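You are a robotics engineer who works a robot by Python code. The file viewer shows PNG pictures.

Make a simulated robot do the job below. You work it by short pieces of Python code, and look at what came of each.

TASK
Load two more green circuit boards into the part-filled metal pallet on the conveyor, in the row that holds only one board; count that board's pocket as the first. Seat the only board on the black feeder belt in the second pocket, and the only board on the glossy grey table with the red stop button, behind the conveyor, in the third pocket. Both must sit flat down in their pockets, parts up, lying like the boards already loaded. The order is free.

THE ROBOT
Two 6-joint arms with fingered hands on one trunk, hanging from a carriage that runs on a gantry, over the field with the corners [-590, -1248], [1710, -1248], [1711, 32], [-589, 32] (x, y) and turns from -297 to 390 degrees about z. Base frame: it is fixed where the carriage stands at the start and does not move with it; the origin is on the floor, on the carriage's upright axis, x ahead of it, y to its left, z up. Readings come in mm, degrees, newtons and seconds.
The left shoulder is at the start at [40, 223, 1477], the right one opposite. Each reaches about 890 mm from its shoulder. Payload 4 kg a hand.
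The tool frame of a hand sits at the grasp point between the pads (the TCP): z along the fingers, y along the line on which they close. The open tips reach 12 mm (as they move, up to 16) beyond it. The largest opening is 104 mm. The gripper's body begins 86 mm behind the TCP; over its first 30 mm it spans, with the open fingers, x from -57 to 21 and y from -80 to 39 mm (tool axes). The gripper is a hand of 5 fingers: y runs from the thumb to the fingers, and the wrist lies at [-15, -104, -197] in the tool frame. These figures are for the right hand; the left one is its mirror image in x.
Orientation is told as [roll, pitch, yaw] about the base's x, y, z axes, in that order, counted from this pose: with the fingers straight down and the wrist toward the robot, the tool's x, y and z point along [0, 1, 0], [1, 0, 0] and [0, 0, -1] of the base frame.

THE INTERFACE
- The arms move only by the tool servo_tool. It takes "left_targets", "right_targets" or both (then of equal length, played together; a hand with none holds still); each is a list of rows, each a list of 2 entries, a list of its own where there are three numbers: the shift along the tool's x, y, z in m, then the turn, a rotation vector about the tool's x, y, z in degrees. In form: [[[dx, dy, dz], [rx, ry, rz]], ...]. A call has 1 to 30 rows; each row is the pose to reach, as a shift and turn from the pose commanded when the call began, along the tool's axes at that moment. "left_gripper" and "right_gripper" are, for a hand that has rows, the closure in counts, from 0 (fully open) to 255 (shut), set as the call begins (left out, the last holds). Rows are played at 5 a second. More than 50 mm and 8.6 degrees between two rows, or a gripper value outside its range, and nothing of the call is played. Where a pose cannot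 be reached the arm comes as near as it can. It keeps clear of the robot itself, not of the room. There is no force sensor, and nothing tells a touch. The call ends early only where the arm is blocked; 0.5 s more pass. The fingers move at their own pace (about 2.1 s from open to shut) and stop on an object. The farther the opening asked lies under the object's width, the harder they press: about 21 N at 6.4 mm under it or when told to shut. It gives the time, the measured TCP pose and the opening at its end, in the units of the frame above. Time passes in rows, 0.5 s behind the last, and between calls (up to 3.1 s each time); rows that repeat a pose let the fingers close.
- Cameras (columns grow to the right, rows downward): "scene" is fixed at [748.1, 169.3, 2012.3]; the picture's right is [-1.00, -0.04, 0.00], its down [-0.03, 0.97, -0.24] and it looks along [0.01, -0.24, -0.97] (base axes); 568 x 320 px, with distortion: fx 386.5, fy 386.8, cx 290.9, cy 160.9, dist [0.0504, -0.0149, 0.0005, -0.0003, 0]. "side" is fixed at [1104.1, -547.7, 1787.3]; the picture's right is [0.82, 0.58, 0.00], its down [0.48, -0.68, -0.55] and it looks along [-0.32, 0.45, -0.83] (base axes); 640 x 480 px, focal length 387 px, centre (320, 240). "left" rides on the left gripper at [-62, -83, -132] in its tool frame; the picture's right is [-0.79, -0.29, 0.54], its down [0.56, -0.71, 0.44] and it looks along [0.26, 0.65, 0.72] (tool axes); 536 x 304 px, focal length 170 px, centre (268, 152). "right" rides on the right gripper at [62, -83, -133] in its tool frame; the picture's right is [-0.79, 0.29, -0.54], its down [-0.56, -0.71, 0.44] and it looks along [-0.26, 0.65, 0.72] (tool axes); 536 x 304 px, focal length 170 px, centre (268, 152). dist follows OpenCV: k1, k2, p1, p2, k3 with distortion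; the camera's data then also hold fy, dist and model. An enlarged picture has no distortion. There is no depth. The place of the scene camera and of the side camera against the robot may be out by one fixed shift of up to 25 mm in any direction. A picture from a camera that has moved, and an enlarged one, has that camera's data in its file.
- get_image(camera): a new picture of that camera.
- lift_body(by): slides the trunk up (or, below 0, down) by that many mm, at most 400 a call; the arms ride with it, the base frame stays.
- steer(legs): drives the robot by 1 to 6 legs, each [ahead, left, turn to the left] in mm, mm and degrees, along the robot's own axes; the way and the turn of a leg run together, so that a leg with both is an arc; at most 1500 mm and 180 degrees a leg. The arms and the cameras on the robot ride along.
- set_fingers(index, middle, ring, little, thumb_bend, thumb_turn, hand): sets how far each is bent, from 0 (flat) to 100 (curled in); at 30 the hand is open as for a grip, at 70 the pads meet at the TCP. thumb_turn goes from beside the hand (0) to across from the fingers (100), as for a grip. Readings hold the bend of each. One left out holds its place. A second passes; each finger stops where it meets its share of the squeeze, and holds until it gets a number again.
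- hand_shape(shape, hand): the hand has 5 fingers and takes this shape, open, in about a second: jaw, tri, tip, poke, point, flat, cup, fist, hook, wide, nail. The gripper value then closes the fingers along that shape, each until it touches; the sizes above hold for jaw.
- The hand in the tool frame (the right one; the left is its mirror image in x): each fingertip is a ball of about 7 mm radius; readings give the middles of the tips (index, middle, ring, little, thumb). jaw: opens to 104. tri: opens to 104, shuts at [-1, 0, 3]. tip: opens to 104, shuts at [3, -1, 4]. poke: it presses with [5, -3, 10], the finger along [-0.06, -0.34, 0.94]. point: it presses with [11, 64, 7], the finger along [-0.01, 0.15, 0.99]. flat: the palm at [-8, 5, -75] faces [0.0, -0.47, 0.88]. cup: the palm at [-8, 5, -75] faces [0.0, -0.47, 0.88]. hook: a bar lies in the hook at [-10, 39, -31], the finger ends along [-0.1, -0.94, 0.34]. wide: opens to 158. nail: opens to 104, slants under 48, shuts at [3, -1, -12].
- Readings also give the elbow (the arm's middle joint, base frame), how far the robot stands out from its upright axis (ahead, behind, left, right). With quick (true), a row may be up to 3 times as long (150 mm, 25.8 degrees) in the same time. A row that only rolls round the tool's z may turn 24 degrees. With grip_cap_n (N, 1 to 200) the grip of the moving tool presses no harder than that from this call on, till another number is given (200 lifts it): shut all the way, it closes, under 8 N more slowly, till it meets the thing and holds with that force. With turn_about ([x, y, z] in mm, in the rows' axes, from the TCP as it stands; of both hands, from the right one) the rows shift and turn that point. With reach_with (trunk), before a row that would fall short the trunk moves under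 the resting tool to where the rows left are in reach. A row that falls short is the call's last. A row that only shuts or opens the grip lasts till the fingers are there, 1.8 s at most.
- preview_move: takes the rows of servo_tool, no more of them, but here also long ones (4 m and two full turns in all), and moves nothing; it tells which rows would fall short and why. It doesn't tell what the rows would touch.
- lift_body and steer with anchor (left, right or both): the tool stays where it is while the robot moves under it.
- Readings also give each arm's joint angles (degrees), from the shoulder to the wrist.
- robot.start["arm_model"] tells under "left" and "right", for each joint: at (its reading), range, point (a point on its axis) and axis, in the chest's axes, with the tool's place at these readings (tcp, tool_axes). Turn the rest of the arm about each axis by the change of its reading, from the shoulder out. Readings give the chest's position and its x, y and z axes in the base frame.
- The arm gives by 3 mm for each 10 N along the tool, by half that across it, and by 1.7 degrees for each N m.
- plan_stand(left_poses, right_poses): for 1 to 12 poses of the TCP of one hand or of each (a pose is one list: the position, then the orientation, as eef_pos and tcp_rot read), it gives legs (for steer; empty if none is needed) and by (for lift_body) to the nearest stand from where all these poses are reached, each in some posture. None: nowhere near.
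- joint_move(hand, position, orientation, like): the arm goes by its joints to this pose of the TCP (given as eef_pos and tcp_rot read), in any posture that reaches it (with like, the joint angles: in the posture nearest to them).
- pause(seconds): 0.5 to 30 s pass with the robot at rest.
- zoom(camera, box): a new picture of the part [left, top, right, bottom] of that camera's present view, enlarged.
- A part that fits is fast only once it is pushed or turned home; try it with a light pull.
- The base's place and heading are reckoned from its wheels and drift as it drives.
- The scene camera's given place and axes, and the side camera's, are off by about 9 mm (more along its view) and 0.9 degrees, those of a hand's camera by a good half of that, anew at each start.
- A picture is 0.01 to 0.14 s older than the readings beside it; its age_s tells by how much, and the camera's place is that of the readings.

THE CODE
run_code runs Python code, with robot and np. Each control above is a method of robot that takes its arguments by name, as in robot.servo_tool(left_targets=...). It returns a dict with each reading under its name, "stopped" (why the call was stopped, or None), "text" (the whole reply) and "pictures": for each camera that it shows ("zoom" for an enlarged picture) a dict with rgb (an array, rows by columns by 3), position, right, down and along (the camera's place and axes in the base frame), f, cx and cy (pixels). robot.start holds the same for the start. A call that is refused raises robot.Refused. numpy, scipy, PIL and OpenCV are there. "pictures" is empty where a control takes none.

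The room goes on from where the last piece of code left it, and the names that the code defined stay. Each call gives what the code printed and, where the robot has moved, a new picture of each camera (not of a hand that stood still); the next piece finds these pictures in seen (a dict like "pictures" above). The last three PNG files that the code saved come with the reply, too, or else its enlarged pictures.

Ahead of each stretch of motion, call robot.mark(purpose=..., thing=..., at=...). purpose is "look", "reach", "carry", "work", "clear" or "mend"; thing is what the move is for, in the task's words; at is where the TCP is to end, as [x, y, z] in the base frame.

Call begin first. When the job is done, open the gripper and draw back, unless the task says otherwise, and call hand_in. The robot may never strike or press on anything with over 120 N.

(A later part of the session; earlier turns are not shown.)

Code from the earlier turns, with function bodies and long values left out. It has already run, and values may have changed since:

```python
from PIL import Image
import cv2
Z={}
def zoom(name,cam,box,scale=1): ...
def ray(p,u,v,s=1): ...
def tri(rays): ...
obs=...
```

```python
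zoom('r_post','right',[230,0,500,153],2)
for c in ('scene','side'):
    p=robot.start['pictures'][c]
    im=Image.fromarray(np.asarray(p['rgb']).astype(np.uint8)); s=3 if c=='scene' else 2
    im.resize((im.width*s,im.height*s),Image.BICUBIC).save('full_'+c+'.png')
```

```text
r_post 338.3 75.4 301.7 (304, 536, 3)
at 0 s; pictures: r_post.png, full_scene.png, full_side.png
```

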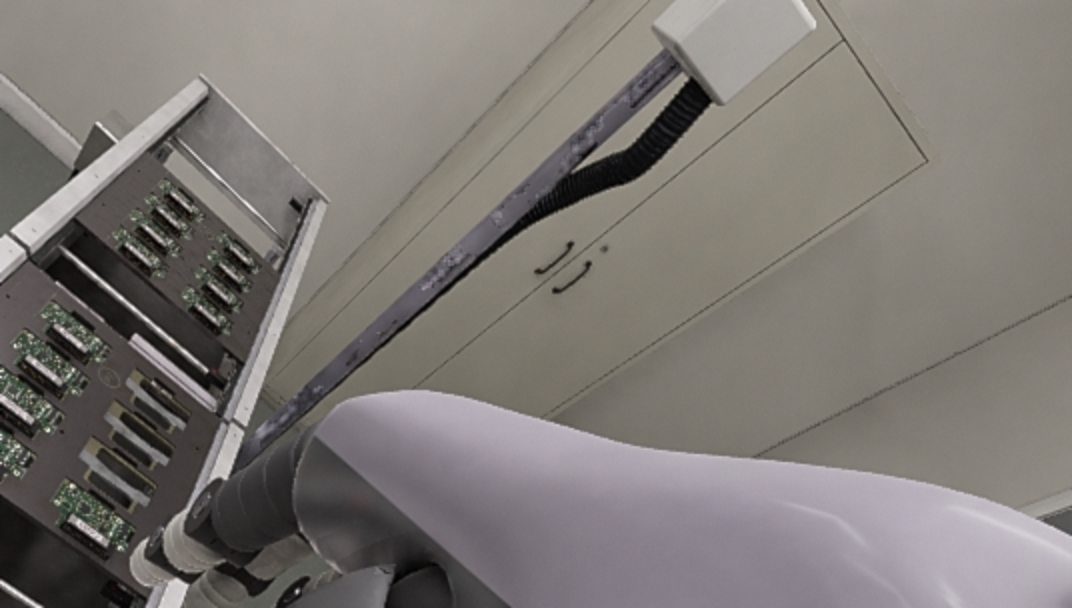

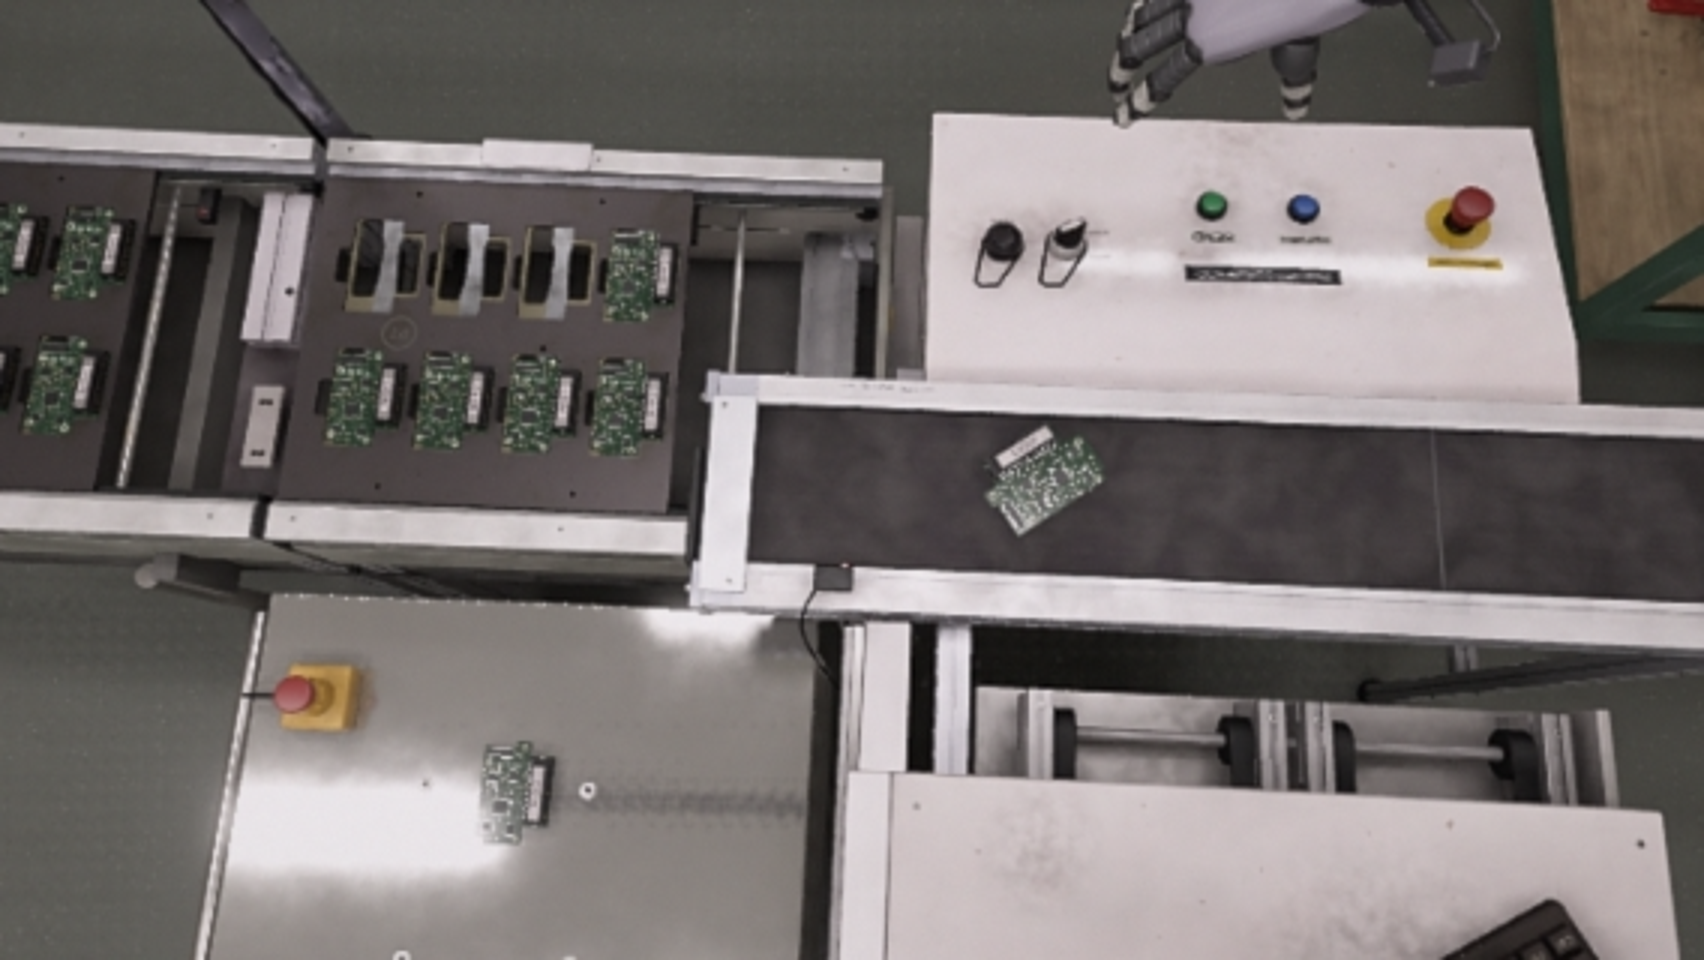

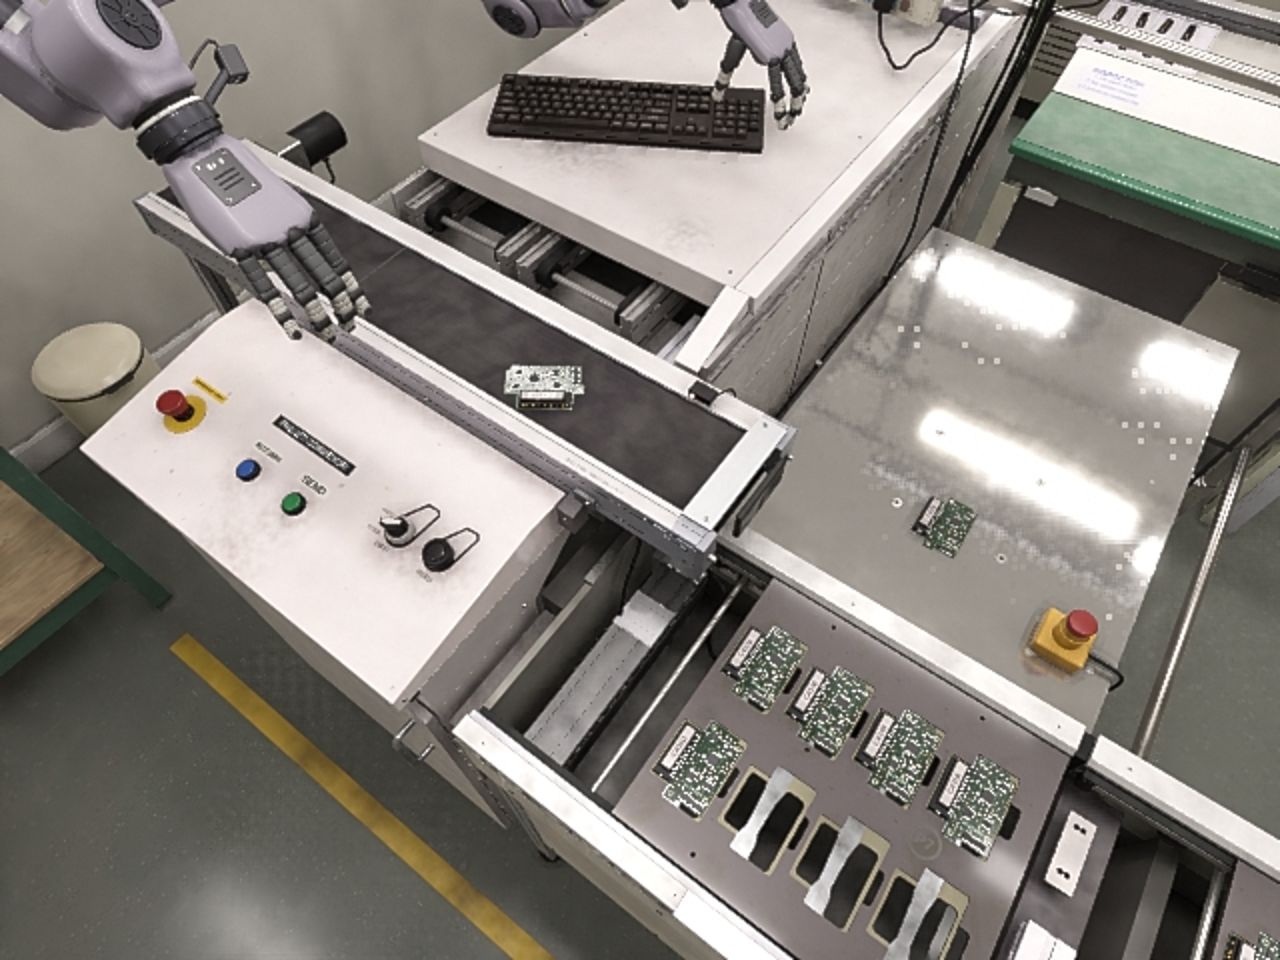

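```python
from scipy.spatial.transform import Rotation as Ro
from scipy.optimize import least_squares
R0=np.array([[0,1,0],[1,0,0],[0,0,-1.]]).T
def Rtool(rpy): return Ro.from_euler('xyz',rpy,degrees=True).as_matrix()@R0
def pose(r,h): return np.array(r[h+'_eef_pos'],float),Rtool(r[h+'_tcp_rot'])
def camR(p):
    M=np.array([p['right'],p['down'],p['along']],float).T
    U,_,V=np.linalg.svd(M);return U@V
S=robot.start
def tips(r,h):
    p,R=pose(r,h);return p+np.array(r[h+'_fingertips'])@R.T
tr=tips(S,'right');tl=tips(S,'left')
CAM={'sc':'scene','si':'side','r':'right','l':'left'}
def corr(name,C):
    p=Z[name];c=CAM[name.split('_')[0]];R=camR(p);d=C[c]
    if c in('scene','side'): return np.array(p['position'])+d[:3]+C['shift'],R@Ro.from_rotvec(d[3:],degrees=True).as_matrix()
    return np.array(p['position'])+R@d[:3],R@Ro.from_rotvec(d[3:],degrees=True).as_matrix()
def proj(name,X,C,s=2):
    o,R=corr(name,C);p=Z[name];q=(np.atleast_2d(X)-o)@R
    return np.c_[p['f']*q[:,0]/q[:,2]+p['cx'],p['f']*q[:,1]/q[:,2]+p['cy']]*s
def cray(name,u,v,C,s=2):
    o,R=corr(name,C);p=Z[name];d=R@np.array([(u/s-p['cx'])/p['f'],(v/s-p['cy'])/p['f'],1]);return o,d/np.linalg.norm(d)
def onz(name,u,v,z,C,s=2):
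    o,d=cray(name,u,v,C,s);return o+d*(z-o[2])/d[2]
HO={'belt':{'sc_belt':obs['belt']['sc'],'si_belt':obs['belt']['si'],'r_belt':[(601,546),(305,516),(645,87),(365,140)]},
'tab':{'sc_tab':obs['tab']['sc'],'si_tab':obs['tab']['si'],'l_tab':[(468,485),(440,437),(659,342),(579,331)]},
'pock':{'sc_pock':obs['pock']['sc'],'si_pock':obs['pock']['si'],'r_pock':[(484,388),(519,350),(633,496),(629,432)]}}
TO=[('sc_rh',tr[0],(183,467)),('sc_rh',tr[4],(863,432)),('sc_rh',tr[1],(175,365)),
('si_rh',tr[3],(612,868)),('si_rh',tr[2],(790,887)),('si_rh',tr[1],(888,832)),('si_rh',tr[0],(982,745)),
('si_lh',tl[4],(411,572)),('si_lh',tl[0],(797,752))]
def unpack(x):
    C={'scene':x[0:6],'side':x[6:12],'right':x[12:18],'left':x[18:24],'shift':x[24:27]}
    hm=np.array([[0,45.5,0],[x[27],x[28],0],[0,45.5-x[29],0],[x[30],x[31],0]])
    B={k:x[32+4*i:36+4*i] for i,k in enumerate(['belt','tab','pock'])}
    return C,hm,B
def Rz(a): return Ro.from_euler('z',a,degrees=True).as_matrix()
def res(x):
    C,hm,B=unpack(x);r=[]
    for k,o in HO.items():
        X=hm@Rz(B[k][3]).T+B[k][:3]
        for n,uv in o.items(): r+=list(((proj(n,X,C)-uv)/1.0).ravel())
    for n,X,uv in TO: r+=list(((proj(n,X,C)[0]-uv)/6).ravel())
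    for c in('scene','side'): r+=list(C[c][:3]/6)+list(C[c][3:]/0.55)
    for c in('right','left'): r+=list(C[c][:3]/3)+list(C[c][3:]/0.3)
    r+=list(C['shift']/12)
    return np.array(r)
x0=np.r_[np.zeros(27),36.5,40.5,91,36.5,-29, 620,-94,1019,125, 1123,201,763,0, 1016,-334,862,0]
sol=least_squares(res,x0);C,hm,B=unpack(sol.x)
print(sol.cost,C,hm,B,sep='\n');print(res(sol.x))
cov=np.linalg.inv(sol.jac.T@sol.jac);print(np.sqrt(np.diag(cov)))
```

```text
17.797270884125773
{'scene': array([-1.52,  0.79,  6.22, -0.79, -0.37, -0.14]), 'side': array([-0.36, -2.8 , -6.6 ,  0.53, -0.24, -0.15]), 'right': array([5.49, 0.41, 1.7 , 0.1 , 0.34, 0.1 ]), 'left': array([-0.4 , -1.37, -0.4 ,  0.13, -0.03, -0.19]), 'shift': array([-7.52, -8.07, -1.53])}
[[  0.    45.5    0.  ]
 [ 36.94  40.48   0.  ]
 [  0.   -46.57   0.  ]
 [ 36.95 -29.64   0.  ]]
{'belt': array([ 608.8 ,  -95.46, 1010.05,  124.94]), 'tab': array([1114.83,  210.38,  750.62,   -0.08]), 'pock': array([1008.57, -333.25,  849.39,   -0.04])}
[ 0.03  0.63  0.17 -0.51  0.56 -0.05 -0.59  0.12  0.38  0.81 -0.35 -0.38  0.13 -0.18 -0.09 -0.24 -0.37  0.48  0.29 -0.04  0.45 -0.32 -0.17 -0.14
 -0.23  0.21  0.23  0.11  0.41 -0.43 -0.5   0.24  0.25  0.25  0.23 -0.35 -0.17  0.16 -0.46  0.02  0.29 -0.12 -0.16  0.27 -0.01 -0.34 -0.14  0.15
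  0.38 -0.52  0.18 -0.1  -0.58  0.65  0.06 -0.3  -0.26 -0.61  0.11  1.46  0.34 -0.17 -0.05 -0.69 -0.56  0.21 -0.19 -0.09  0.17  0.54  0.38 -0.7
  0.09  0.57 -1.1  -0.67  0.39 -0.31  0.77  1.89 -0.72 -0.71  0.07 -1.71 -0.81  0.39 -0.08  0.12  0.4  -0.27 -0.25  0.13  1.04 -1.43 -0.67 -0.25
 -0.06 -0.47 -1.1   0.96 -0.43 -0.27  1.83  0.14  0.57  0.35  1.12  0.33 -0.13 -0.46 -0.13  0.42 -0.1  -0.64 -0.63 -0.67 -0.13]
[4.5  4.29 4.14 0.15 0.18 0.11 4.49 4.2  4.14 0.13 0.14 0.12 1.37 1.53 0.89 0.14 0.15 0.18 2.52 2.65 2.47 0.23 0.2  0.21 4.37 4.33 4.57 0.18 0.13
 0.37 0.18 0.31 0.89 0.76 1.64 0.15 1.96 2.81 3.39 0.17 2.05 1.05 2.69 0.17]
at 0 s; pictures: none, as the robot has not moved
```

```python
def toB(X,b): return (np.array(X)-b[:3])@Rz(b[3])
def T(*o,b=None):
    x,e=tri([cray(n,u,v,C) for n,u,v in o]); return (toB(x,b) if b is not None else x),np.array(e)
b=B['belt']
print('label')
for o in [[('r_belt',738,146),('si_belt',743,516),('sc_belt',404,263)],[('r_belt',812,152),('si_belt',741,557),('sc_belt',375,222)],[('r_belt',797,411),('si_belt',489,556),('sc_belt',574,96)],[('r_belt',718,409),('si_belt',493,515),('sc_belt',604,136)]]:
    print(T(*o,b=b))
print('conn top',T(('r_belt',831,445),('si_belt',474,587),b=b),T(('r_belt',850,124),('si_belt',790,590),('sc_belt',322,228),b=b),T(('r_belt',704,112),('si_belt',794,514),b=b))
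for z,pts in [(0,[(341,50),(586,75),(588,54),(689,64),(685,127),(835,486),(652,484),(643,579),(331,580),(333,552),(257,550),(678,459),(829,463)]),(10,[(678,440),(831,445),(704,112),(850,124)]),(15,[(722,134),(829,143),(812,421),(699,416)])]:
    for uv in pts: print(z,uv,toB(onz('r_belt',*uv,b[2]+z,C),b))
zoom('r_conn','right',[125,125,160,165],3)
zoom('si_conn','side',[255,190,292,210],2)
zoom('si_conn2','side',[452,245,480,275],2)
```

```text
label
(array([-14.49, -27.7 ,  13.21]), array([0.17, 0.18, 0.21]))
(array([-25.62, -27.94,  13.11]), array([0.05, 0.08, 0.08]))
(array([-25.71,  25.29,  13.08]), array([0.12, 0.23, 0.14]))
(array([-14.57,  25.54,  13.29]), array([0.13, 0.18, 0.14]))
conn top (array([-30.76,  29.07,   8.45]), array([0.36, 0.36])) (array([-31.3 , -37.86,   8.93]), array([0.29, 0.46, 0.23])) (array([ -9.11, -37.62,   7.75]), array([0.09, 0.09]))
0 (341, 50) [ 41.79 -47.31   0.  ]
0 (586, 75) [  8.68 -47.7    0.  ]
0 (588, 54) [  8.72 -52.3    0.  ]
0 (689, 64) [ -6.09 -52.65   0.  ]
0 (685, 127) [ -6.32 -38.68   0.  ]
0 (835, 486) [-32.07  33.6    0.  ]
0 (652, 484) [-6.09 33.86  0.  ]
0 (643, 579) [-6.01 51.39  0.  ]
0 (331, 580) [32.8  51.38  0.  ]
0 (333, 552) [33.07 46.63  0.  ]
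0 (257, 550) [41.84 46.32  0.  ]
0 (678, 459) [-9.36 29.02  0.  ]
0 (829, 463) [-31.01  29.09   0.  ]
10 (678, 440) [-9.45 29.98 10.  ]
10 (831, 445) [-30.93  30.1   10.  ]
10 (704, 112) [ -9.24 -36.13  10.  ]
10 (850, 124) [-31.31 -36.84  10.  ]
15 (722, 134) [-12.24 -28.74  15.  ]
15 (829, 143) [-28.13 -29.1   15.  ]
15 (812, 421) [-27.91  27.89  15.  ]
15 (699, 416) [-12.16  27.67  15.  ]
r_conn 1295.0 1221.8 205.2 (304, 536, 3)
si_conn 6186.4 1064.0 880.0 (480, 640, 3)
si_conn2 6186.4 -2016.0 -80.0 (480, 640, 3)
at 0 s; pictures: r_conn.png, si_conn.png, si_conn2.png
```

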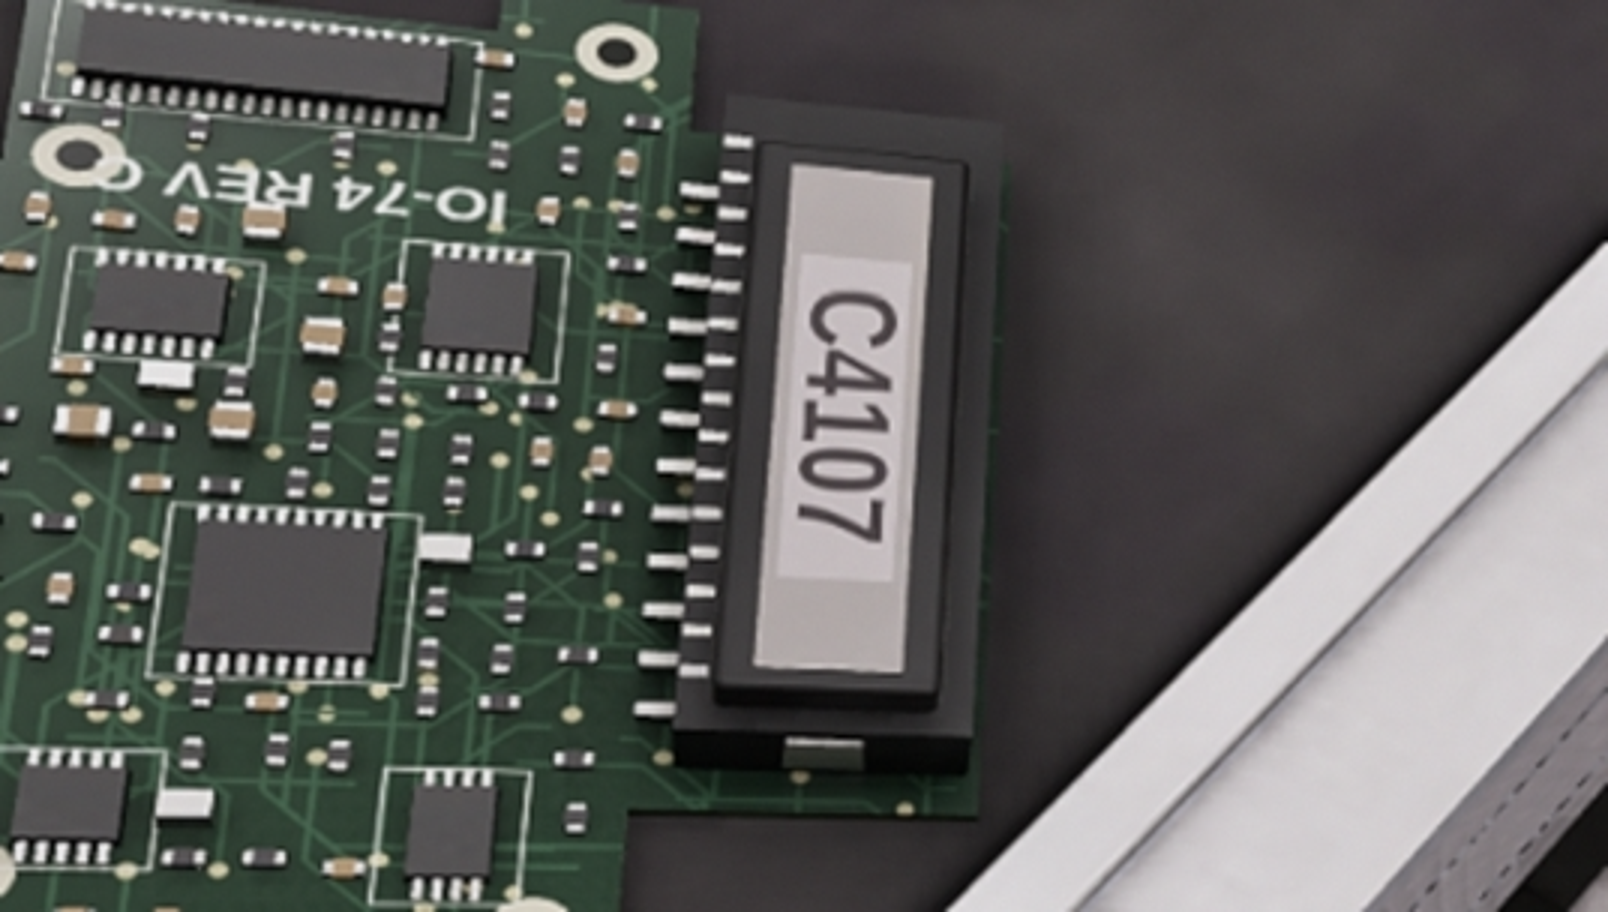

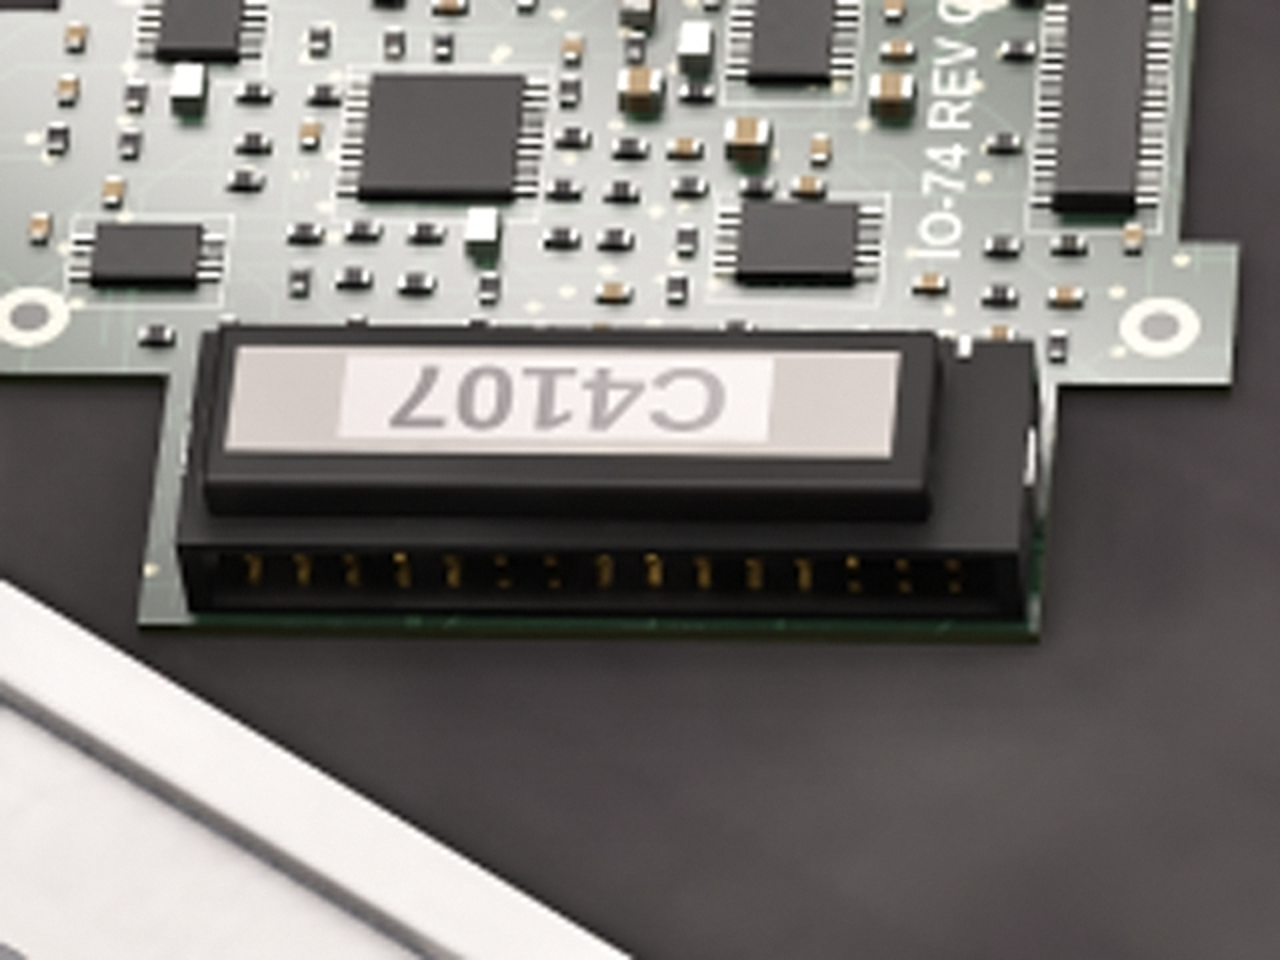

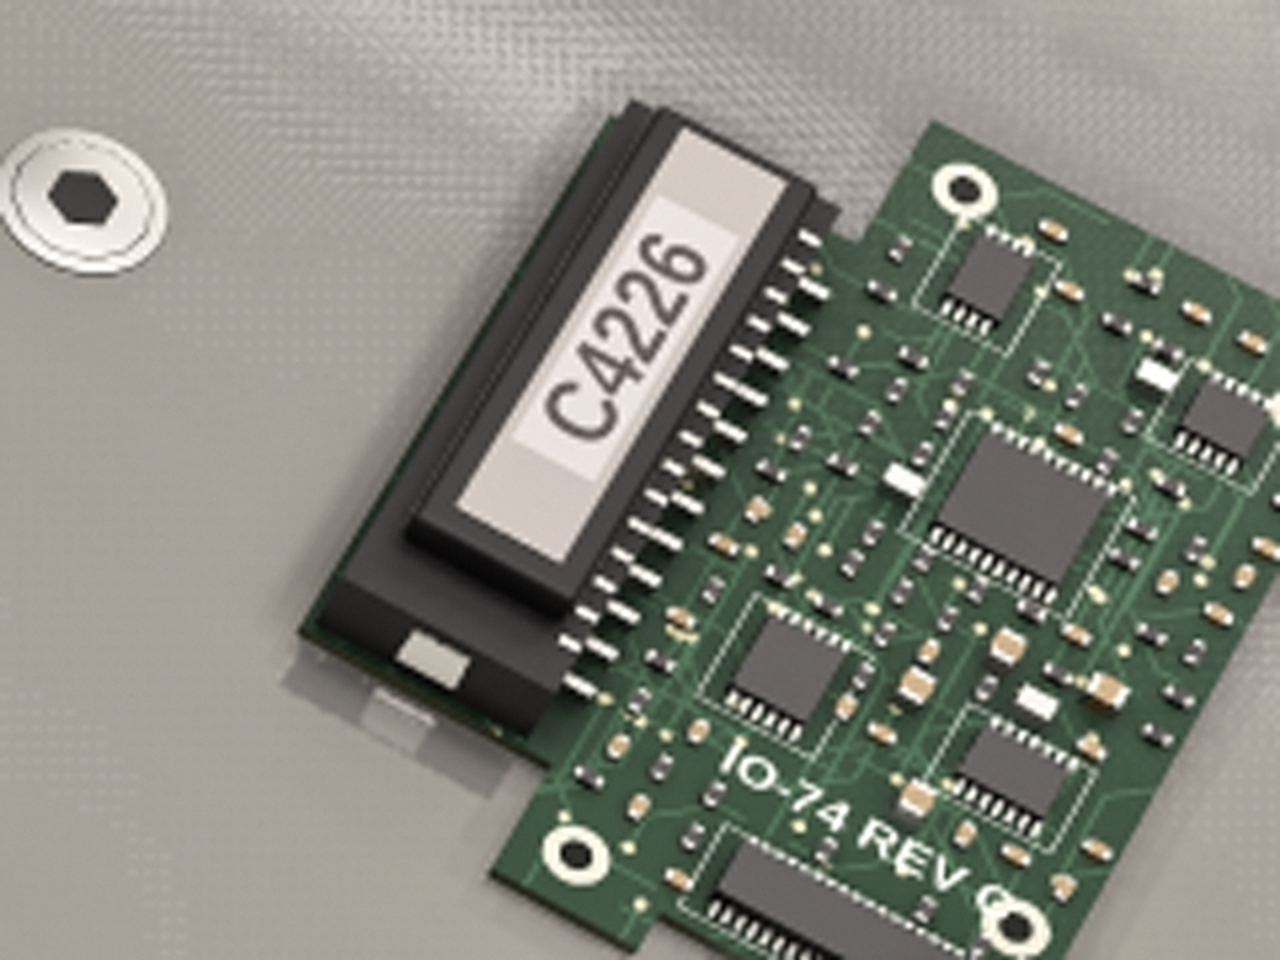

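```python
# full-view entries
Z['si_full']=S['pictures']['side'];Z['r_full']=S['pictures']['right'];Z['l_full']=S['pictures']['left']
ps=S['pictures']['scene']
K=np.array([[ps['f'],0,ps['cx']],[0,ps['fy'],ps['cy']],[0,0,1]])
Z['sc_full']=ps
def und(u,v,s=3):
    q=cv2.undistortPoints(np.array([[[u/s,v/s]]],float),K,np.array(ps['dist'])).ravel()
    return (q[0]*ps['f']+ps['cx'])*2,(q[1]*ps['f']+ps['cy'])*2
for nm,a,bb in [('cab corner',(849,771),(750,297)),('cab screw',(916,805),(730,271)),('cab corner2',(1661,812),(419,137)),('belt end screw1',(724,405),(706,519)),('belt end screw2',(729,580),(765,424)),
  ('estop',(292,692),(1081,624)),('conv front rail end',(882,160),(455,731)),('conv back rail',(293,519),(1058,737)),('front plate',(592,143),(672,915)),('console',(933,114),(400,712)),('knob',(1002,240),(437,553)),('redbtn',(1472,206),(172,404)),('sensor',(833,577),(703,392)),('pal hole',(603,201),(693,855)),('pal hole2',(543,348),(807,749))]:
    print(nm,*T(('sc_full',*und(*a)),('si_full',*bb)))
print('post',T(('sc_full',*und(335,135)),('r_post',250,455)),T(('sc_full',*und(222,0)),('r_post',400,315)))
for uv in [(250,455),(400,315),(670,65),(722,104),(815,25),(655,28)]:
    o,d=cray('r_post',*uv,C); print(uv,d,o+d*(1350-o[0])/d[0])
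# rails near the belt board
for uv in [(0,35),(570,56),(1130,72)]: print('rail inner',onz('sc_belt',*uv,1015,C))
for uv in [(0,358),(1000,958)]: print('rail inner si',[onz('si_belt',*uv,z,C) for z in(1010,1015,1020)])
print('pocket corners')
for a,bb in [((603,484),(686,349)),((414,480),(890,487)),((456,110),(642,940)),((640,117),(428,778)),((730,168),(358,642)),((704,425),(540,346)),((260,472),(1066,613)),((363,412),(915,611)),((393,157),(741,922))]:
    print(*T(('sc_pock',*a),('si_pock',*bb),b=B['pock']))
```

```text
cab corner [ 759.99  170.87 1050.83] [3.68 3.68]
cab screw [ 708.29  196.38 1052.12] [0.31 0.31]
cab corner2 [ 129.28  174.74 1054.06] [1.22 1.22]
belt end screw1 [ 890.02 -141.46 1017.93] [0.68 0.68]
belt end screw2 [ 874.85   16.84 1018.81] [0.38 0.38]
estop [1329.58  116.9   824.06] [1.45 1.45]
conv front rail end [ 762.4  -472.71  860.88] [2.16 2.16]
conv back rail [1348.95  -55.85  840.76] [0.53 0.53]
front plate [1078.18 -480.11  863.6 ] [0.33 0.33]
console [ 711.9  -499.08  909.1 ] [4.92 4.92]
knob [ 637.29 -337.86  960.69] [0.56 0.56]
redbtn [ 186.88 -382.58  968.74] [0.74 0.74]
sensor [ 785.11   11.78 1023.76] [0.14 0.14]
pal hole [1064.07 -418.46  850.67] [0.63 0.63]
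pal hole2 [1111.08 -246.69  852.48] [0.08 0.08]
post (array([1382.54, -509.66,  818.69]), array([6.75, 6.75])) (array([1329.97, -476.96, 1132.67]), array([22.93, 22.93]))
(250, 455) [ 0.82 -0.25 -0.52] [1350.   -505.54  843.11]
(400, 315) [ 0.92 -0.27 -0.28] [1350.   -502.9  1137.91]
(670, 65) [ 0.96 -0.28  0.04] [1350.   -501.53 1450.95]
(722, 104) [ 0.94 -0.34  0.05] [1350.   -564.47 1462.07]
(815, 25) [ 0.93 -0.34  0.12] [1350.   -563.9  1532.92]
(655, 28) [ 0.97 -0.25  0.04] [1350.   -466.   1457.55]
rail inner [ 730.23 -142.64 1015.  ]
rail inner [ 602.67 -142.56 1015.  ]
rail inner [ 477.77 -143.56 1015.  ]
rail inner si [array([ 468.29, -143.28, 1010.  ]), array([ 472.37, -145.98, 1015.  ]), array([ 476.46, -148.68, 1020.  ])]
rail inner si [array([ 747.31, -144.39, 1010.  ]), array([ 749.57, -147.08, 1015.  ]), array([ 751.84, -149.77, 1020.  ])]
pocket corners
[84.39 52.   -0.33] [0.46 0.46]
[134.51  52.69  -0.16] [0.02 0.02]
[134.93 -53.85   0.81] [0.38 0.38]
[ 84.24 -53.52   1.32] [0.11 0.11]
[ 58.53 -39.78   0.72] [0.12 0.12]
[58.59 34.17 -0.12] [0.04 0.04]
[176.4   51.91  -0.61] [0.32 0.32]
[150.55  33.82  -0.48] [0.13 0.13]
[149.91 -39.3    1.42] [0.05 0.05]
at 0 s; pictures: none, as the robot has not moved
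```

```python
AM=S['arm_model']
IDX=[0,1,3,4,5,6]
def rod(a,t):
    a=np.array(a);a=a/np.linalg.norm(a);Kx=np.array([[0,-a[2],a[1]],[a[2],0,-a[0]],[-a[1],a[0],0]]);return np.eye(3)+np.sin(t)*Kx+(1-np.cos(t))*Kx@Kx
def fk(h,q):
    m=AM[h];R=np.eye(3);t=np.zeros(3);pts=[];axs=[]
    for i in IDX:
        p=np.array(m['point'][i]);pts.append(R@p+t);axs.append(R@np.array(m['axis'][i]))
        Ri=rod(m['axis'][i],np.radians(q[i]-m['at'][i]));t=R@(p-Ri@p)+t;R=R@Ri
    return R@np.array(m['tcp'])+t,R@np.array(m['tool_axes']).T,np.array(pts),np.array(axs)
def ik(h,p,R,q0,it=40):
    q=np.array(q0,float);rg=np.array(AM[h]['range'])
    for _ in range(it):
        P,Rc,pts,axs=fk(h,q)
        e=np.r_[p-P,200*Ro.from_matrix(R@Rc.T).as_rotvec()]
        if np.linalg.norm(e)<0.05:break
        J=np.vstack([np.cross(axs,P-pts).T,200*axs.T])
        dq=np.degrees(J.T@np.linalg.solve(J@J.T+25*np.eye(6),e));m=np.abs(dq).max()
        if m>15:dq*=15/m
        q[IDX]+=dq;q=np.clip(q,rg[:,0],rg[:,1])
    return q,np.linalg.norm(e)
def marg(h,q):
    rg=np.array(AM[h]['range']);return np.minimum(q-rg[:,0],rg[:,1]-q)[IDX].min()
def tochest(st,p,R):
    Rr=Rz(st[2]);return Rr.T@(np.array(p)-[st[0],st[1],st[3]]),Rr.T@R
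def allik(h,p,R,n=25):
    rng=np.random.default_rng(0);rg=np.array(AM[h]['range']);out=[]
    for _ in range(n):
        q,e=ik(h,p,R,rng.uniform(rg[:,0],rg[:,1]),60)
        if e<0.1 and not any(np.abs(q-o).max()<2 for o in out): out.append(q)
    return out
def gp(b,dz=11): return b[:3]+Rz(b[3])@np.array([-20.1,-2,dz])
P2=B['pock']+[92,0,0,0];P3=B['pock']+[184,0,0,0]
print(gp(B['belt']),gp(B['tab']),gp(P2),gp(P3))
for h in('right','left'):
  print(h,S[h+'_joint angles'])
  for rel in [(450,-200,-400),(450,0,-400),(450,200,-400),(450,-200,-600),(450,0,-600),(450,200,-600)]:
    for yaw in (-45,0,45,90,125):
        so=allik(h,np.array(rel,float),Rtool([0,0,yaw]),12)
        print(rel,yaw,[ (list(np.round(q[IDX]).astype(int).tolist()),int(marg(h,q))) for q in so])
```

```text
[ 621.95 -110.8  1021.05] [1094.73  208.4   761.62] [1080.47 -335.23  860.39] [1172.47 -335.23  860.39]
right [-32.6, 144.9, 0.0, 125.0, 33.3, -21.3, 115.2]
(450, -200, -400) -45 [([1, -9, 125, 147, 95, -149], 13)]
(450, -200, -400) 0 [([1, -19, 121, -15, -83, -10], 3)]
(450, -200, -400) 45 [([6, 24, 106, -132, 81, 144], 27), ([5, 1, 121, 27, -97, -34], 17)]
(450, -200, -400) 90 [([18, 20, 88, -122, 103, 99], 11)]
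(450, -200, -400) 125 []
(450, 0, -400) -45 []
(450, 0, -400) 0 []
(450, 0, -400) 45 []
(450, 0, -400) 90 [([18, -11, 90, -152, 105, 102], 10)]
(450, 0, -400) 125 []
(450, 200, -400) -45 []
(450, 200, -400) 0 []
(450, 200, -400) 45 []
(450, 200, -400) 90 []
(450, 200, -400) 125 []
(450, -200, -600) -45 [([-1, -18, 75, -53, -54, 65], 5), ([-2, -5, 92, 147, 65, -129], 16)]
(450, -200, -600) 0 [([-5, -11, 89, -11, -47, 0], 12)]
(450, -200, -600) 45 [([2, 14, 73, -132, 55, 116], 32), ([1, 1, 89, 29, -65, -51], 23)]
(450, -200, -600) 90 [([17, 13, 53, -129, 80, 72], 34), ([15, 4, 72, 41, -89, -92], 26)]
(450, -200, -600) 125 [([30, 10, 36, -145, 94, 42], 19), ([28, 0, 52, 30, -102, -124], 13)]
(450, 0, -600) -45 []
(450, 0, -600) 0 []
(450, 0, -600) 45 []
(450, 0, -600) 90 [([18, -7, 54, -148, 73, 82], 15), ([17, -20, 65, 18, -80, -87], 3)]
(450, 0, -600) 125 [([34, -8, 28, -155, 83, 53], 9), ([33, -19, 40, 18, -89, -115], 3)]
(450, 200, -600) -45 []
(450, 200, -600) 0 []
(450, 200, -600) 45 []
(450, 200, -600) 90 []
(450, 200, -600) 125 []
left [26.1, 25.7, 0.0, 93.4, 25.4, -82.1, 1.5]
(450, -200, -400) -45 []
(450, -200, -400) 0 []
(450, -200, -400) 45 []
(450, -200, -400) 90 []
(450, -200, -400) 125 []
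(450, 0, -400) -45 []
(450, 0, -400) 0 []
(450, 0, -400) 45 []
(450, 0, -400) 90 []
(450, 0, -400) 125 []
(450, 200, -400) -45 [([6, 24, 106, -132, 81, 144], 27), ([6, 1, 121, 27, -97, -34], 17)]
(450, 200, -400) 0 [([1, -19, 121, -15, -83, -10], 3)]
(450, 200, -400) 45 [([1, -9, 125, 147, 95, -149], 14)]
(450, 200, -400) 90 [([11, -19, 113, 118, 111, -117], 3)]
(450, 200, -400) 125 []
(450, -200, -600) -45 []
(450, -200, -600) 0 []
(450, -200, -600) 45 []
(450, -200, -600) 90 []
(450, -200, -600) 125 []
(450, 0, -600) -45 [([3, -11, 74, -160, 52, 124], 3)]
(450, 0, -600) 0 []
(450, 0, -600) 45 []
(450, 0, -600) 90 []
(450, 0, -600) 125 []
(450, 200, -600) -45 [([2, 14, 73, -132, 55, 116], 32), ([1, 1, 89, 29, -65, -51], 23)]
(450, 200, -600) 0 [([-5, -11, 89, -11, -47, 0], 12)]
(450, 200, -600) 45 [([-1, -18, 75, -53, -54, 65], 5), ([-2, -5, 92, 147, 65, -129], 16)]
(450, 200, -600) 90 [([12, -19, 57, -56, -81, 110], 3), ([10, -10, 78, 133, 90, -88], 12)]
(450, 200, -600) 125 [([25, -17, 41, -40, -97, 142], 6), ([23, -7, 59, 144, 105, -54], 9)]
at 0 s; pictures: none, as the robot has not moved
```

```python
from scipy.spatial.transform import Slerp
def trace(h,q0,p1,R1,n=30):
    p0,Rr0,_,_=fk(h,q0);sl=Slerp([0,1],Ro.from_matrix([Rr0,R1]));q=np.array(q0,float);worst=0;mm=999;dmax=0;Q=[]
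    for t in np.linspace(0,1,n+1)[1:]:
        qn,e=ik(h,p0+(np.array(p1)-p0)*t,sl(t).as_matrix(),q,15);dmax=max(dmax,np.abs(qn-q).max());q=qn;worst=max(worst,e);mm=min(mm,marg(h,q));Q.append(q)
        if e>3: break
    return q,worst,mm,dmax,Q
qr=np.array(S['right_joint angles']);ql=np.array(S['left_joint angles'])
for z in(-350,-456):
 for y in(-200,-300,-400,-500):
  for x in(400,550):
    s=''
    for yaw in(0,30,60,90):
        q,w,mm,dm,Q=trace('right',qr,[x,y,z],Rtool([0,0,yaw]))
        s+=f' | {yaw}: '+(str(np.round(q[IDX]).astype(int).tolist())+f' m{mm:.0f} d{dm:.0f}' if w<1 else 'no')
    print(x,y,z,s)
for uv in[(0,475),(150,360),(400,190)]: print('wall',onz('si_full',*uv,0,C))
for uv in[(135,200),(245,140)]: print('belt end',onz('si_full',*uv,1018,C))
for uv in[(765,90),(500,75),(900,20),(1020,10)]: print('cab',onz('si_full',*uv,1060,C))
```

```text
400 -200 -350  | 0: no | 30: [-59, 146, 128, -30, -33, 145] m1 d2 | 60: no | 90: no
550 -200 -350  | 0: no | 30: no | 60: no | 90: no
400 -300 -350  | 0: [-57, 121, 135, -4, -47, 124] m3 d1 | 30: [-52, 112, 127, -6, -19, 93] m3 d2 | 60: [-49, 119, 127, 51, 0, 20] m4 d7 | 90: no
550 -300 -350  | 0: no | 30: no | 60: no | 90: no
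400 -400 -350  | 0: no | 30: no | 60: no | 90: no
550 -400 -350  | 0: [-59, 135, 93, -32, -8, 167] m3 d10 | 30: no | 60: no | 90: no
400 -500 -350  | 0: no | 30: no | 60: no | 90: no
550 -500 -350  | 0: no | 30: no | 60: no | 90: no
400 -200 -456  | 0: no | 30: no | 60: no | 90: no
550 -200 -456  | 0: no | 30: no | 60: no | 90: no
400 -300 -456  | 0: no | 30: no | 60: no | 90: no
550 -300 -456  | 0: no | 30: no | 60: no | 90: no
400 -400 -456  | 0: no | 30: no | 60: no | 90: no
550 -400 -456  | 0: no | 30: no | 60: no | 90: no
400 -500 -456  | 0: no | 30: no | 60: no | 90: no
550 -500 -456  | 0: no | 30: no | 60: no | 90: no
wall [-1070.1   -608.88     0.  ]
wall [-1105.14  -102.47     0.  ]
wall [-1088.36   955.35     0.  ]
belt end [-160.41 -171.01 1018.  ]
belt end [-151.     34.39 1018.  ]
cab [ 520.75  608.73 1060.  ]
cab [ 121.63  383.82 1060.  ]
cab [ 604.97  962.18 1060.  ]
cab [ 774.13 1128.94 1060.  ]
at 0 s; pictures: none, as the robot has not moved
```

```python
BOX={'feeder':([-165,-180,0],[915,50,1025]),'cab':([125,165,0],[775,1200,1055]),'cab2':([680,40,0],[775,170,1040]),'kbd':([110,350,0],[570,630,1085]),
'console':([130,-500,0],[720,-170,990]),'conv':([760,-500,0],[2200,-40,870]),'table':([800,0,0],[1430,800,750]),'estop':([1280,80,0],[1370,160,830]),
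'post':([1320,-540,0],[1410,-470,1450]),'pbox':([1290,-590,1430],[1430,-450,1570])}
def bdist(P):
    best=(1e9,'')
    for k,(lo,hi) in BOX.items():
        d=np.linalg.norm(np.maximum(0,np.maximum(np.array(lo)-P,P-np.array(hi))),axis=-1).min()
        if d<best[0]:best=(d,k)
    return best
def armpts(h,q,st):
    P,R,pts,_=fk(h,q);ch=[pts[1],pts[2],pts[3],pts[4],pts[5]]
    L=np.vstack([np.linspace(a,b_,7) for a,b_ in zip(ch[:-1],ch[1:])])
    return L@Rz(st[2]).T+[st[0],st[1],st[3]]
def evalst(h,st,p,yaw,q0):
    pc,Rc=tochest(st,p,Rtool([0,0,yaw]));q,e=ik(h,pc,Rc,q0,25)
    if e>0.3:return None
    return q,marg(h,q),bdist(armpts(h,q,st))
qn=np.array([5,5,0,85,15,-65,-30.])
import itertools,time
t=time.time()
out=[]
for hd in(40,50,60,70):
  for rx,ry in itertools.product((400,450,500,550),(-200,-250,-300,-350)):
    p=gp(B['belt']);s=p-Rz(hd)@[rx,ry,0];st=(s[0],s[1],hd,1477)
    a=evalst('right',st,p,125,qn);a2=evalst('right',st,p+[0,0,90],125,qn)
    if a and a2: out.append((min(a[1],a2[1]),hd,rx,ry,np.round(s[:2]),np.round(a[0][IDX]),a[2]))
for hd in(40,50,60,70):
  for o in sorted([o for o in out if o[1]==hd],key=lambda o:-o[0])[:3]:print('A',o)
out=[]
for hd,zc in itertools.product((-15,0,15,30,45,60),(1477,1530)):
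  for rx,ry in itertools.product((250,325,400,475),(200,275,350)):
    p=gp(B['tab']);s=p-Rz(hd)@[rx,ry,0];st=(s[0],s[1],hd,zc)
    if s[1]>25: continue
    a=evalst('left',st,p,0,qn)
    if a and a[1]>10:
        r2=evalst('right',st,gp(P2),0,qn)
        out.append((round(a[2][0]),a[2][1],hd,zc,rx,ry,np.round(s[:2]),np.round(a[0][IDX]),round(a[1]),None if not r2 else (np.round(r2[0][IDX]),round(r2[1]),round(r2[2][0]))))
for o in sorted(out,key=lambda o:-o[0])[:45]:print('T',o)
print(time.time()-t)
```

```text
788335), 50, 400, -300, array([ 135., -224.]), array([ -1.,  31., 111.,  65., -89., -59.]), (np.float64(149.35229822394194), 'feeder'))
A (np.float64(19.942141306434763), 50, 450, -350, array([  65., -231.]), array([ 10.,  32.,  96.,  68., -92., -66.]), (np.float64(149.35215336067927), 'feeder'))
A (np.float64(27.410884643805687), 60, 450, -350, array([  94., -326.]), array([  6.,  34., 100.,  66., -84., -56.]), (np.float64(149.35306801396314), 'feeder'))
A (np.float64(23.471764573887256), 60, 400, -350, array([ 119., -282.]), array([ -5.,  41., 110.,  71., -77., -53.]), (np.float64(149.35443611764572), 'feeder'))
A (np.float64(21.146346861418834), 60, 450, -300, array([ 137., -351.]), array([  6.,  25., 105.,  58., -88., -53.]), (np.float64(149.354455332704), 'feeder'))
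A (np.float64(29.155087721539587), 70, 450, -350, array([ 139., -414.]), array([  2.,  34., 104.,  62., -78., -46.]), (np.float64(149.35223461618716), 'feeder'))
A (np.float64(25.228804065759505), 70, 500, -350, array([ 122., -461.]), array([ 13.,  28.,  94.,  58., -83., -51.]), (np.float64(149.3521913961565), 'feeder'))
A (np.float64(24.893901859475378), 70, 450, -300, array([ 186., -431.]), array([  3.,  25., 108.,  53., -83., -44.]), (np.float64(149.35385563280988), 'feeder'))
T (139, 'feeder', 15, 1530, 475, 200, array([ 688., -108.]), array([ 25.,  -3.,  19.,  39., -10., -51.]), 17, (array([-22.,   4.,  86., -14., -30.,  28.]), 27, 144))
T (129, 'feeder', 60, 1530, 325, 350, array([1235., -248.]), array([  10.,   19.,   37.,   72.,  -53., -110.]), 35, None)
T (119, 'feeder', 60, 1530, 250, 350, array([1273., -183.]), array([  -7.,   21.,   56.,   74.,  -52., -105.]), 44, None)
T (116, 'feeder', 15, 1530, 250, 350, array([ 944., -194.]), array([-19.,  15.,  69.,  57., -21., -55.]), 38, (array([ -52.,   -8.,   86., -108.,  -10.,  113.]), 14, 144))
T (114, 'cab', 15, 1530, 250, 275, array([ 924., -122.]), array([-20.,   5.,  72.,  38., -19., -44.]), 28, (array([-52.,   3.,  86., -96.,  -9., 111.]), 14, 144))
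T (108, 'cab', 15, 1530, 250, 200, array([905., -49.]), array([-21.,  -5.,  72.,  23., -17., -38.]), 18, (array([-52.,  16.,  85., -97.,  -8., 125.]), 14, 144))
T (108, 'feeder', 15, 1530, 400, 275, array([ 780., -161.]), array([  4.,   4.,  51.,  36., -22., -44.]), 27, (array([-33.,  -7.,  91., -30., -24.,  33.]), 16, 144))
T (108, 'feeder', 15, 1530, 400, 350, array([ 799., -233.]), array([  7.,  12.,  44.,  56., -24., -59.]), 35, (array([-33., -18.,  87., -47., -21.,  40.]), 5, 144))
T (108, 'feeder', 30, 1530, 400, 350, array([ 923., -295.]), array([ 14.,  15.,  34.,  71., -34., -86.]), 32, (array([ -49.,  -21.,   82., -109.,  -20.,  113.]), 2, 144))
T (107, 'feeder', 60, 1530, 400, 200, array([1068., -238.]), array([ 17.,   3.,  36.,  53., -45., -97.]), 26, None)
T (106, 'cab', 15, 1530, 325, 275, array([ 852., -141.]), array([ -9.,   5.,  64.,  35., -22., -42.]), 28, (array([-43.,  -6.,  91., -42., -15.,  47.]), 17, 144))
T (106, 'feeder', 15, 1530, 325, 350, array([ 871., -214.]), array([ -7.,  13.,  60.,  53., -23., -53.]), 36, (array([-43., -15.,  87., -66., -13.,  62.]), 8, 144))
T (104, 'feeder', 30, 1530, 250, 350, array([1053., -220.]), array([-16.,  18.,  66.,  70., -31., -77.]), 41, (array([ -62.,  -15.,   78., -142.,  -26.,  155.]), 4, 107))
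T (102, 'feeder', 45, 1530, 250, 350, array([1165., -216.]), array([-12.,  20.,  62.,  75., -41., -92.]), 43, None)
T (101, 'feeder', 45, 1530, 325, 350, array([1112., -269.]), array([  2.,  18.,  49.,  72., -44., -93.]), 41, None)
T (100, 'feeder', 30, 1530, 250, 200, array([978., -90.]), array([-19.,  -1.,  74.,  40., -27., -62.]), 22, (array([ -62.,    6.,   81., -124.,  -22.,  156.]), 4, 144))
T (100, 'feeder', 60, 1530, 325, 275, array([1170., -211.]), array([  2.,  12.,  53.,  60., -51., -97.]), 35, None)
T (99, 'feeder', 30, 1530, 250, 275, array([1016., -155.]), array([-18.,   9.,  72.,  53., -29., -67.]), 32, (array([ -62.,   -5.,   81., -132.,  -23.,  154.]), 4, 144))
T (99, 'feeder', 45, 1530, 400, 275, array([1006., -269.]), array([ 13.,  10.,  39.,  61., -40., -89.]), 33, (array([ -58.,  -23.,   76., -127.,  -31.,  145.]), 0, 111))
T (98, 'feeder', 60, 1530, 250, 275, array([1208., -146.]), array([-11.,  13.,  66.,  62., -49., -96.]), 36, None)
T (97, 'cab', 0, 1530, 250, 350, array([ 845., -142.]), array([-20.,  10.,  67.,  28., -11., -19.]), 33, (array([-34., -13.,  95., -10., -24.,  -3.]), 10, 144))
T (97, 'cab', 15, 1530, 325, 200, array([833., -69.]), array([-10.,  -4.,  64.,  19., -19., -33.]), 19, (array([-43.,   6.,  91., -31., -15.,  48.]), 23, 144))
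T (97, 'cab', 15, 1530, 400, 200, array([760., -88.]), array([  3.,  -4.,  50.,  18., -18., -32.]), 19, (array([-33.,   4.,  91., -18., -24.,  33.]), 27, 144))
T (96, 'feeder', 30, 1530, 400, 200, array([ 848., -165.]), array([  5.,  -1.,  51.,  38., -28., -60.]), 22, (array([-49.,  -2.,  87., -76., -18.,  97.]), 17, 144))
T (95, 'feeder', 30, 1530, 325, 350, array([ 988., -257.]), array([ -4.,  17.,  56.,  67., -34., -76.]), 40, (array([ -56.,  -18.,   81., -128.,  -22.,  136.]), 5, 144))
T (94, 'cab', 0, 1530, 400, 350, array([ 695., -142.]), array([  5.,   8.,  45.,  29., -15., -24.]), 31, (array([-12., -10.,  81., -13., -32.,   3.]), 13, 144))
T (94, 'feeder', 30, 1530, 400, 275, array([ 886., -230.]), array([  7.,   7.,  48.,  52., -31., -69.]), 30, (array([-49., -12.,  86., -91., -19., 103.]), 11, 144))
T (94, 'feeder', 60, 1477, 400, 350, array([1198., -313.]), array([ 13.,  19.,  47.,  63., -59., -96.]), 42, None)
T (93, 'feeder', 30, 1530, 325, 200, array([ 913., -127.]), array([ -8.,  -1.,  65.,  37., -29., -59.]), 22, (array([ -57.,    3.,   85., -103.,  -18.,  131.]), 9, 144))
T (91, 'feeder', 30, 1530, 325, 275, array([ 951., -192.]), array([ -7.,   8.,  63.,  50., -31., -65.]), 31, (array([ -57.,   -8.,   84., -114.,  -19.,  131.]), 9, 144))
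T (90, 'feeder', 45, 1530, 250, 275, array([1112., -163.]), array([-15.,  12.,  70.,  60., -39., -83.]), 35, None)
T (89, 'cab2', 15, 1477, 250, 350, array([ 944., -194.]), array([-26.,  16.,  85.,  42., -25., -36.]), 39, (array([-58., -16.,  98., -79.,  -7.,  75.]), 7, 144))
T (88, 'feeder', 45, 1530, 400, 200, array([ 953., -216.]), array([  9.,   2.,  46.,  48., -38., -79.]), 25, (array([ -58.,  -14.,   81., -114.,  -28.,  140.]), 8, 144))
T (88, 'feeder', 60, 1530, 250, 200, array([1143., -108.]), array([-13.,   4.,  70.,  50., -48., -90.]), 27, None)
T (87, 'cab', 0, 1530, 325, 350, array([ 770., -142.]), array([ -9.,   9.,  59.,  26., -14., -19.]), 32, (array([-23., -12.,  90., -12., -29.,   0.]), 11, 144))
T (86, 'feeder', 60, 1530, 325, 200, array([1105., -173.]), array([ -1.,   3.,  59.,  49., -49., -90.]), 26, None)
T (85, 'feeder', 45, 1530, 250, 200, array([1059., -110.]), array([-17.,   2.,  73.,  47., -38., -78.]), 25, None)
T (84, 'cab', 0, 1530, 250, 275, array([845., -67.]), array([-21.,   1.,  66.,   2.,  -9.,  -1.]), 24, (array([-34.,  -0.,  96.,  -0., -25.,  -0.]), 23, 144))
T (84, 'feeder', 45, 1530, 325, 275, array([1059., -216.]), array([ -3.,  10.,  59.,  58., -41., -82.]), 33, (array([ -62.,  -19.,   71., -137.,  -36.,  160.]), 4, 114))
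T (81, 'feeder', 30, 1477, 250, 350, array([1053., -220.]), array([-24.,  20.,  84.,  58., -33., -59.]), 42, None)
T (80, 'feeder', 45, 1530, 325, 200, array([1006., -163.]), array([ -5.,   2.,  63.,  46., -39., -76.]), 25, (array([ -63.,  -11.,   76., -127.,  -31.,  159.]), 3, 144))
T (80, 'feeder', 60, 1477, 250, 350, array([1273., -183.]), array([-16.,  24.,  77.,  70., -54., -90.]), 47, None)
T (79, 'feeder', 15, 1477, 475, 350, array([ 727., -253.]), array([ 13.,  12.,  48.,  41., -31., -44.]), 35, (array([-25., -21.,  96., -34., -35.,  21.]), 2, 132))
T (79, 'feeder', 60, 1477, 325, 350, array([1235., -248.]), array([ -3.,  21.,  66.,  66., -58., -91.]), 44, None)
T (78, 'cab2', 15, 1477, 250, 275, array([ 924., -122.]), array([-27.,   5.,  87.,  27., -26., -32.]), 28, (array([-58.,  -6., 102., -49., -11.,  55.]), 8, 144))
3.411802291870117
at 0 s; pictures: none, as the robot has not moved
```

```python
zoom('si_pock3','side',[385,395,491,475],2)
zoom('sc_row2','scene',[138,108,232,161],2)
zoom('sc_row2b','scene',[95,108,189,161],2)
zoom('sc_pockb','scene',[105,66,199,119],2)
zoom('si_row2','side',[355,305,461,385],2)
zoom('si_row2b','side',[420,350,526,430],2)
def rectify(name,projf,xr,yr,z,ppm=6):
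    xs=np.arange(xr[0],xr[1],1/ppm);ys=np.arange(yr[1],yr[0],-1/ppm)
    G=np.stack(np.meshgrid(xs,ys),-1).reshape(-1,2);X=np.c_[G,np.full(len(G),z)]
    uv=projf(X).reshape(len(ys),len(xs),2).astype(np.float32)-0.5
    return cv2.remap(np.asarray(Z[name]['rgb']).astype(np.uint8),uv[...,0],uv[...,1],cv2.INTER_CUBIC)
def pf(name,b,C): return lambda X: proj(name,X@Rz(b[3]).T+b[:3],C,1)
bp=B['pock']
ims=[rectify(n,pf(n,bp,C),(-45,245),(-62,62),0.5,5) for n in('sc_pock','si_pock','si_pock3')]
Image.fromarray(np.vstack(ims)).save('rect.png')
import os
for f in os.listdir('.'):
    pass
```

```text
si_pock3 2319.9 -388.0 -930.0 (480, 640, 3)
sc_row2 2335.0 919.9 318.5 (319, 568, 3)
sc_row2b 2338.5 1176.4 318.5 (319, 568, 3)
sc_pockb 2331.5 1114.0 569.2 (319, 568, 3)
si_row2 2319.9 -208.0 -390.0 (480, 640, 3)
si_row2b 2319.9 -598.0 -660.0 (480, 640, 3)
at 0 s; pictures: si_row2.png, si_row2b.png, rect.png
```

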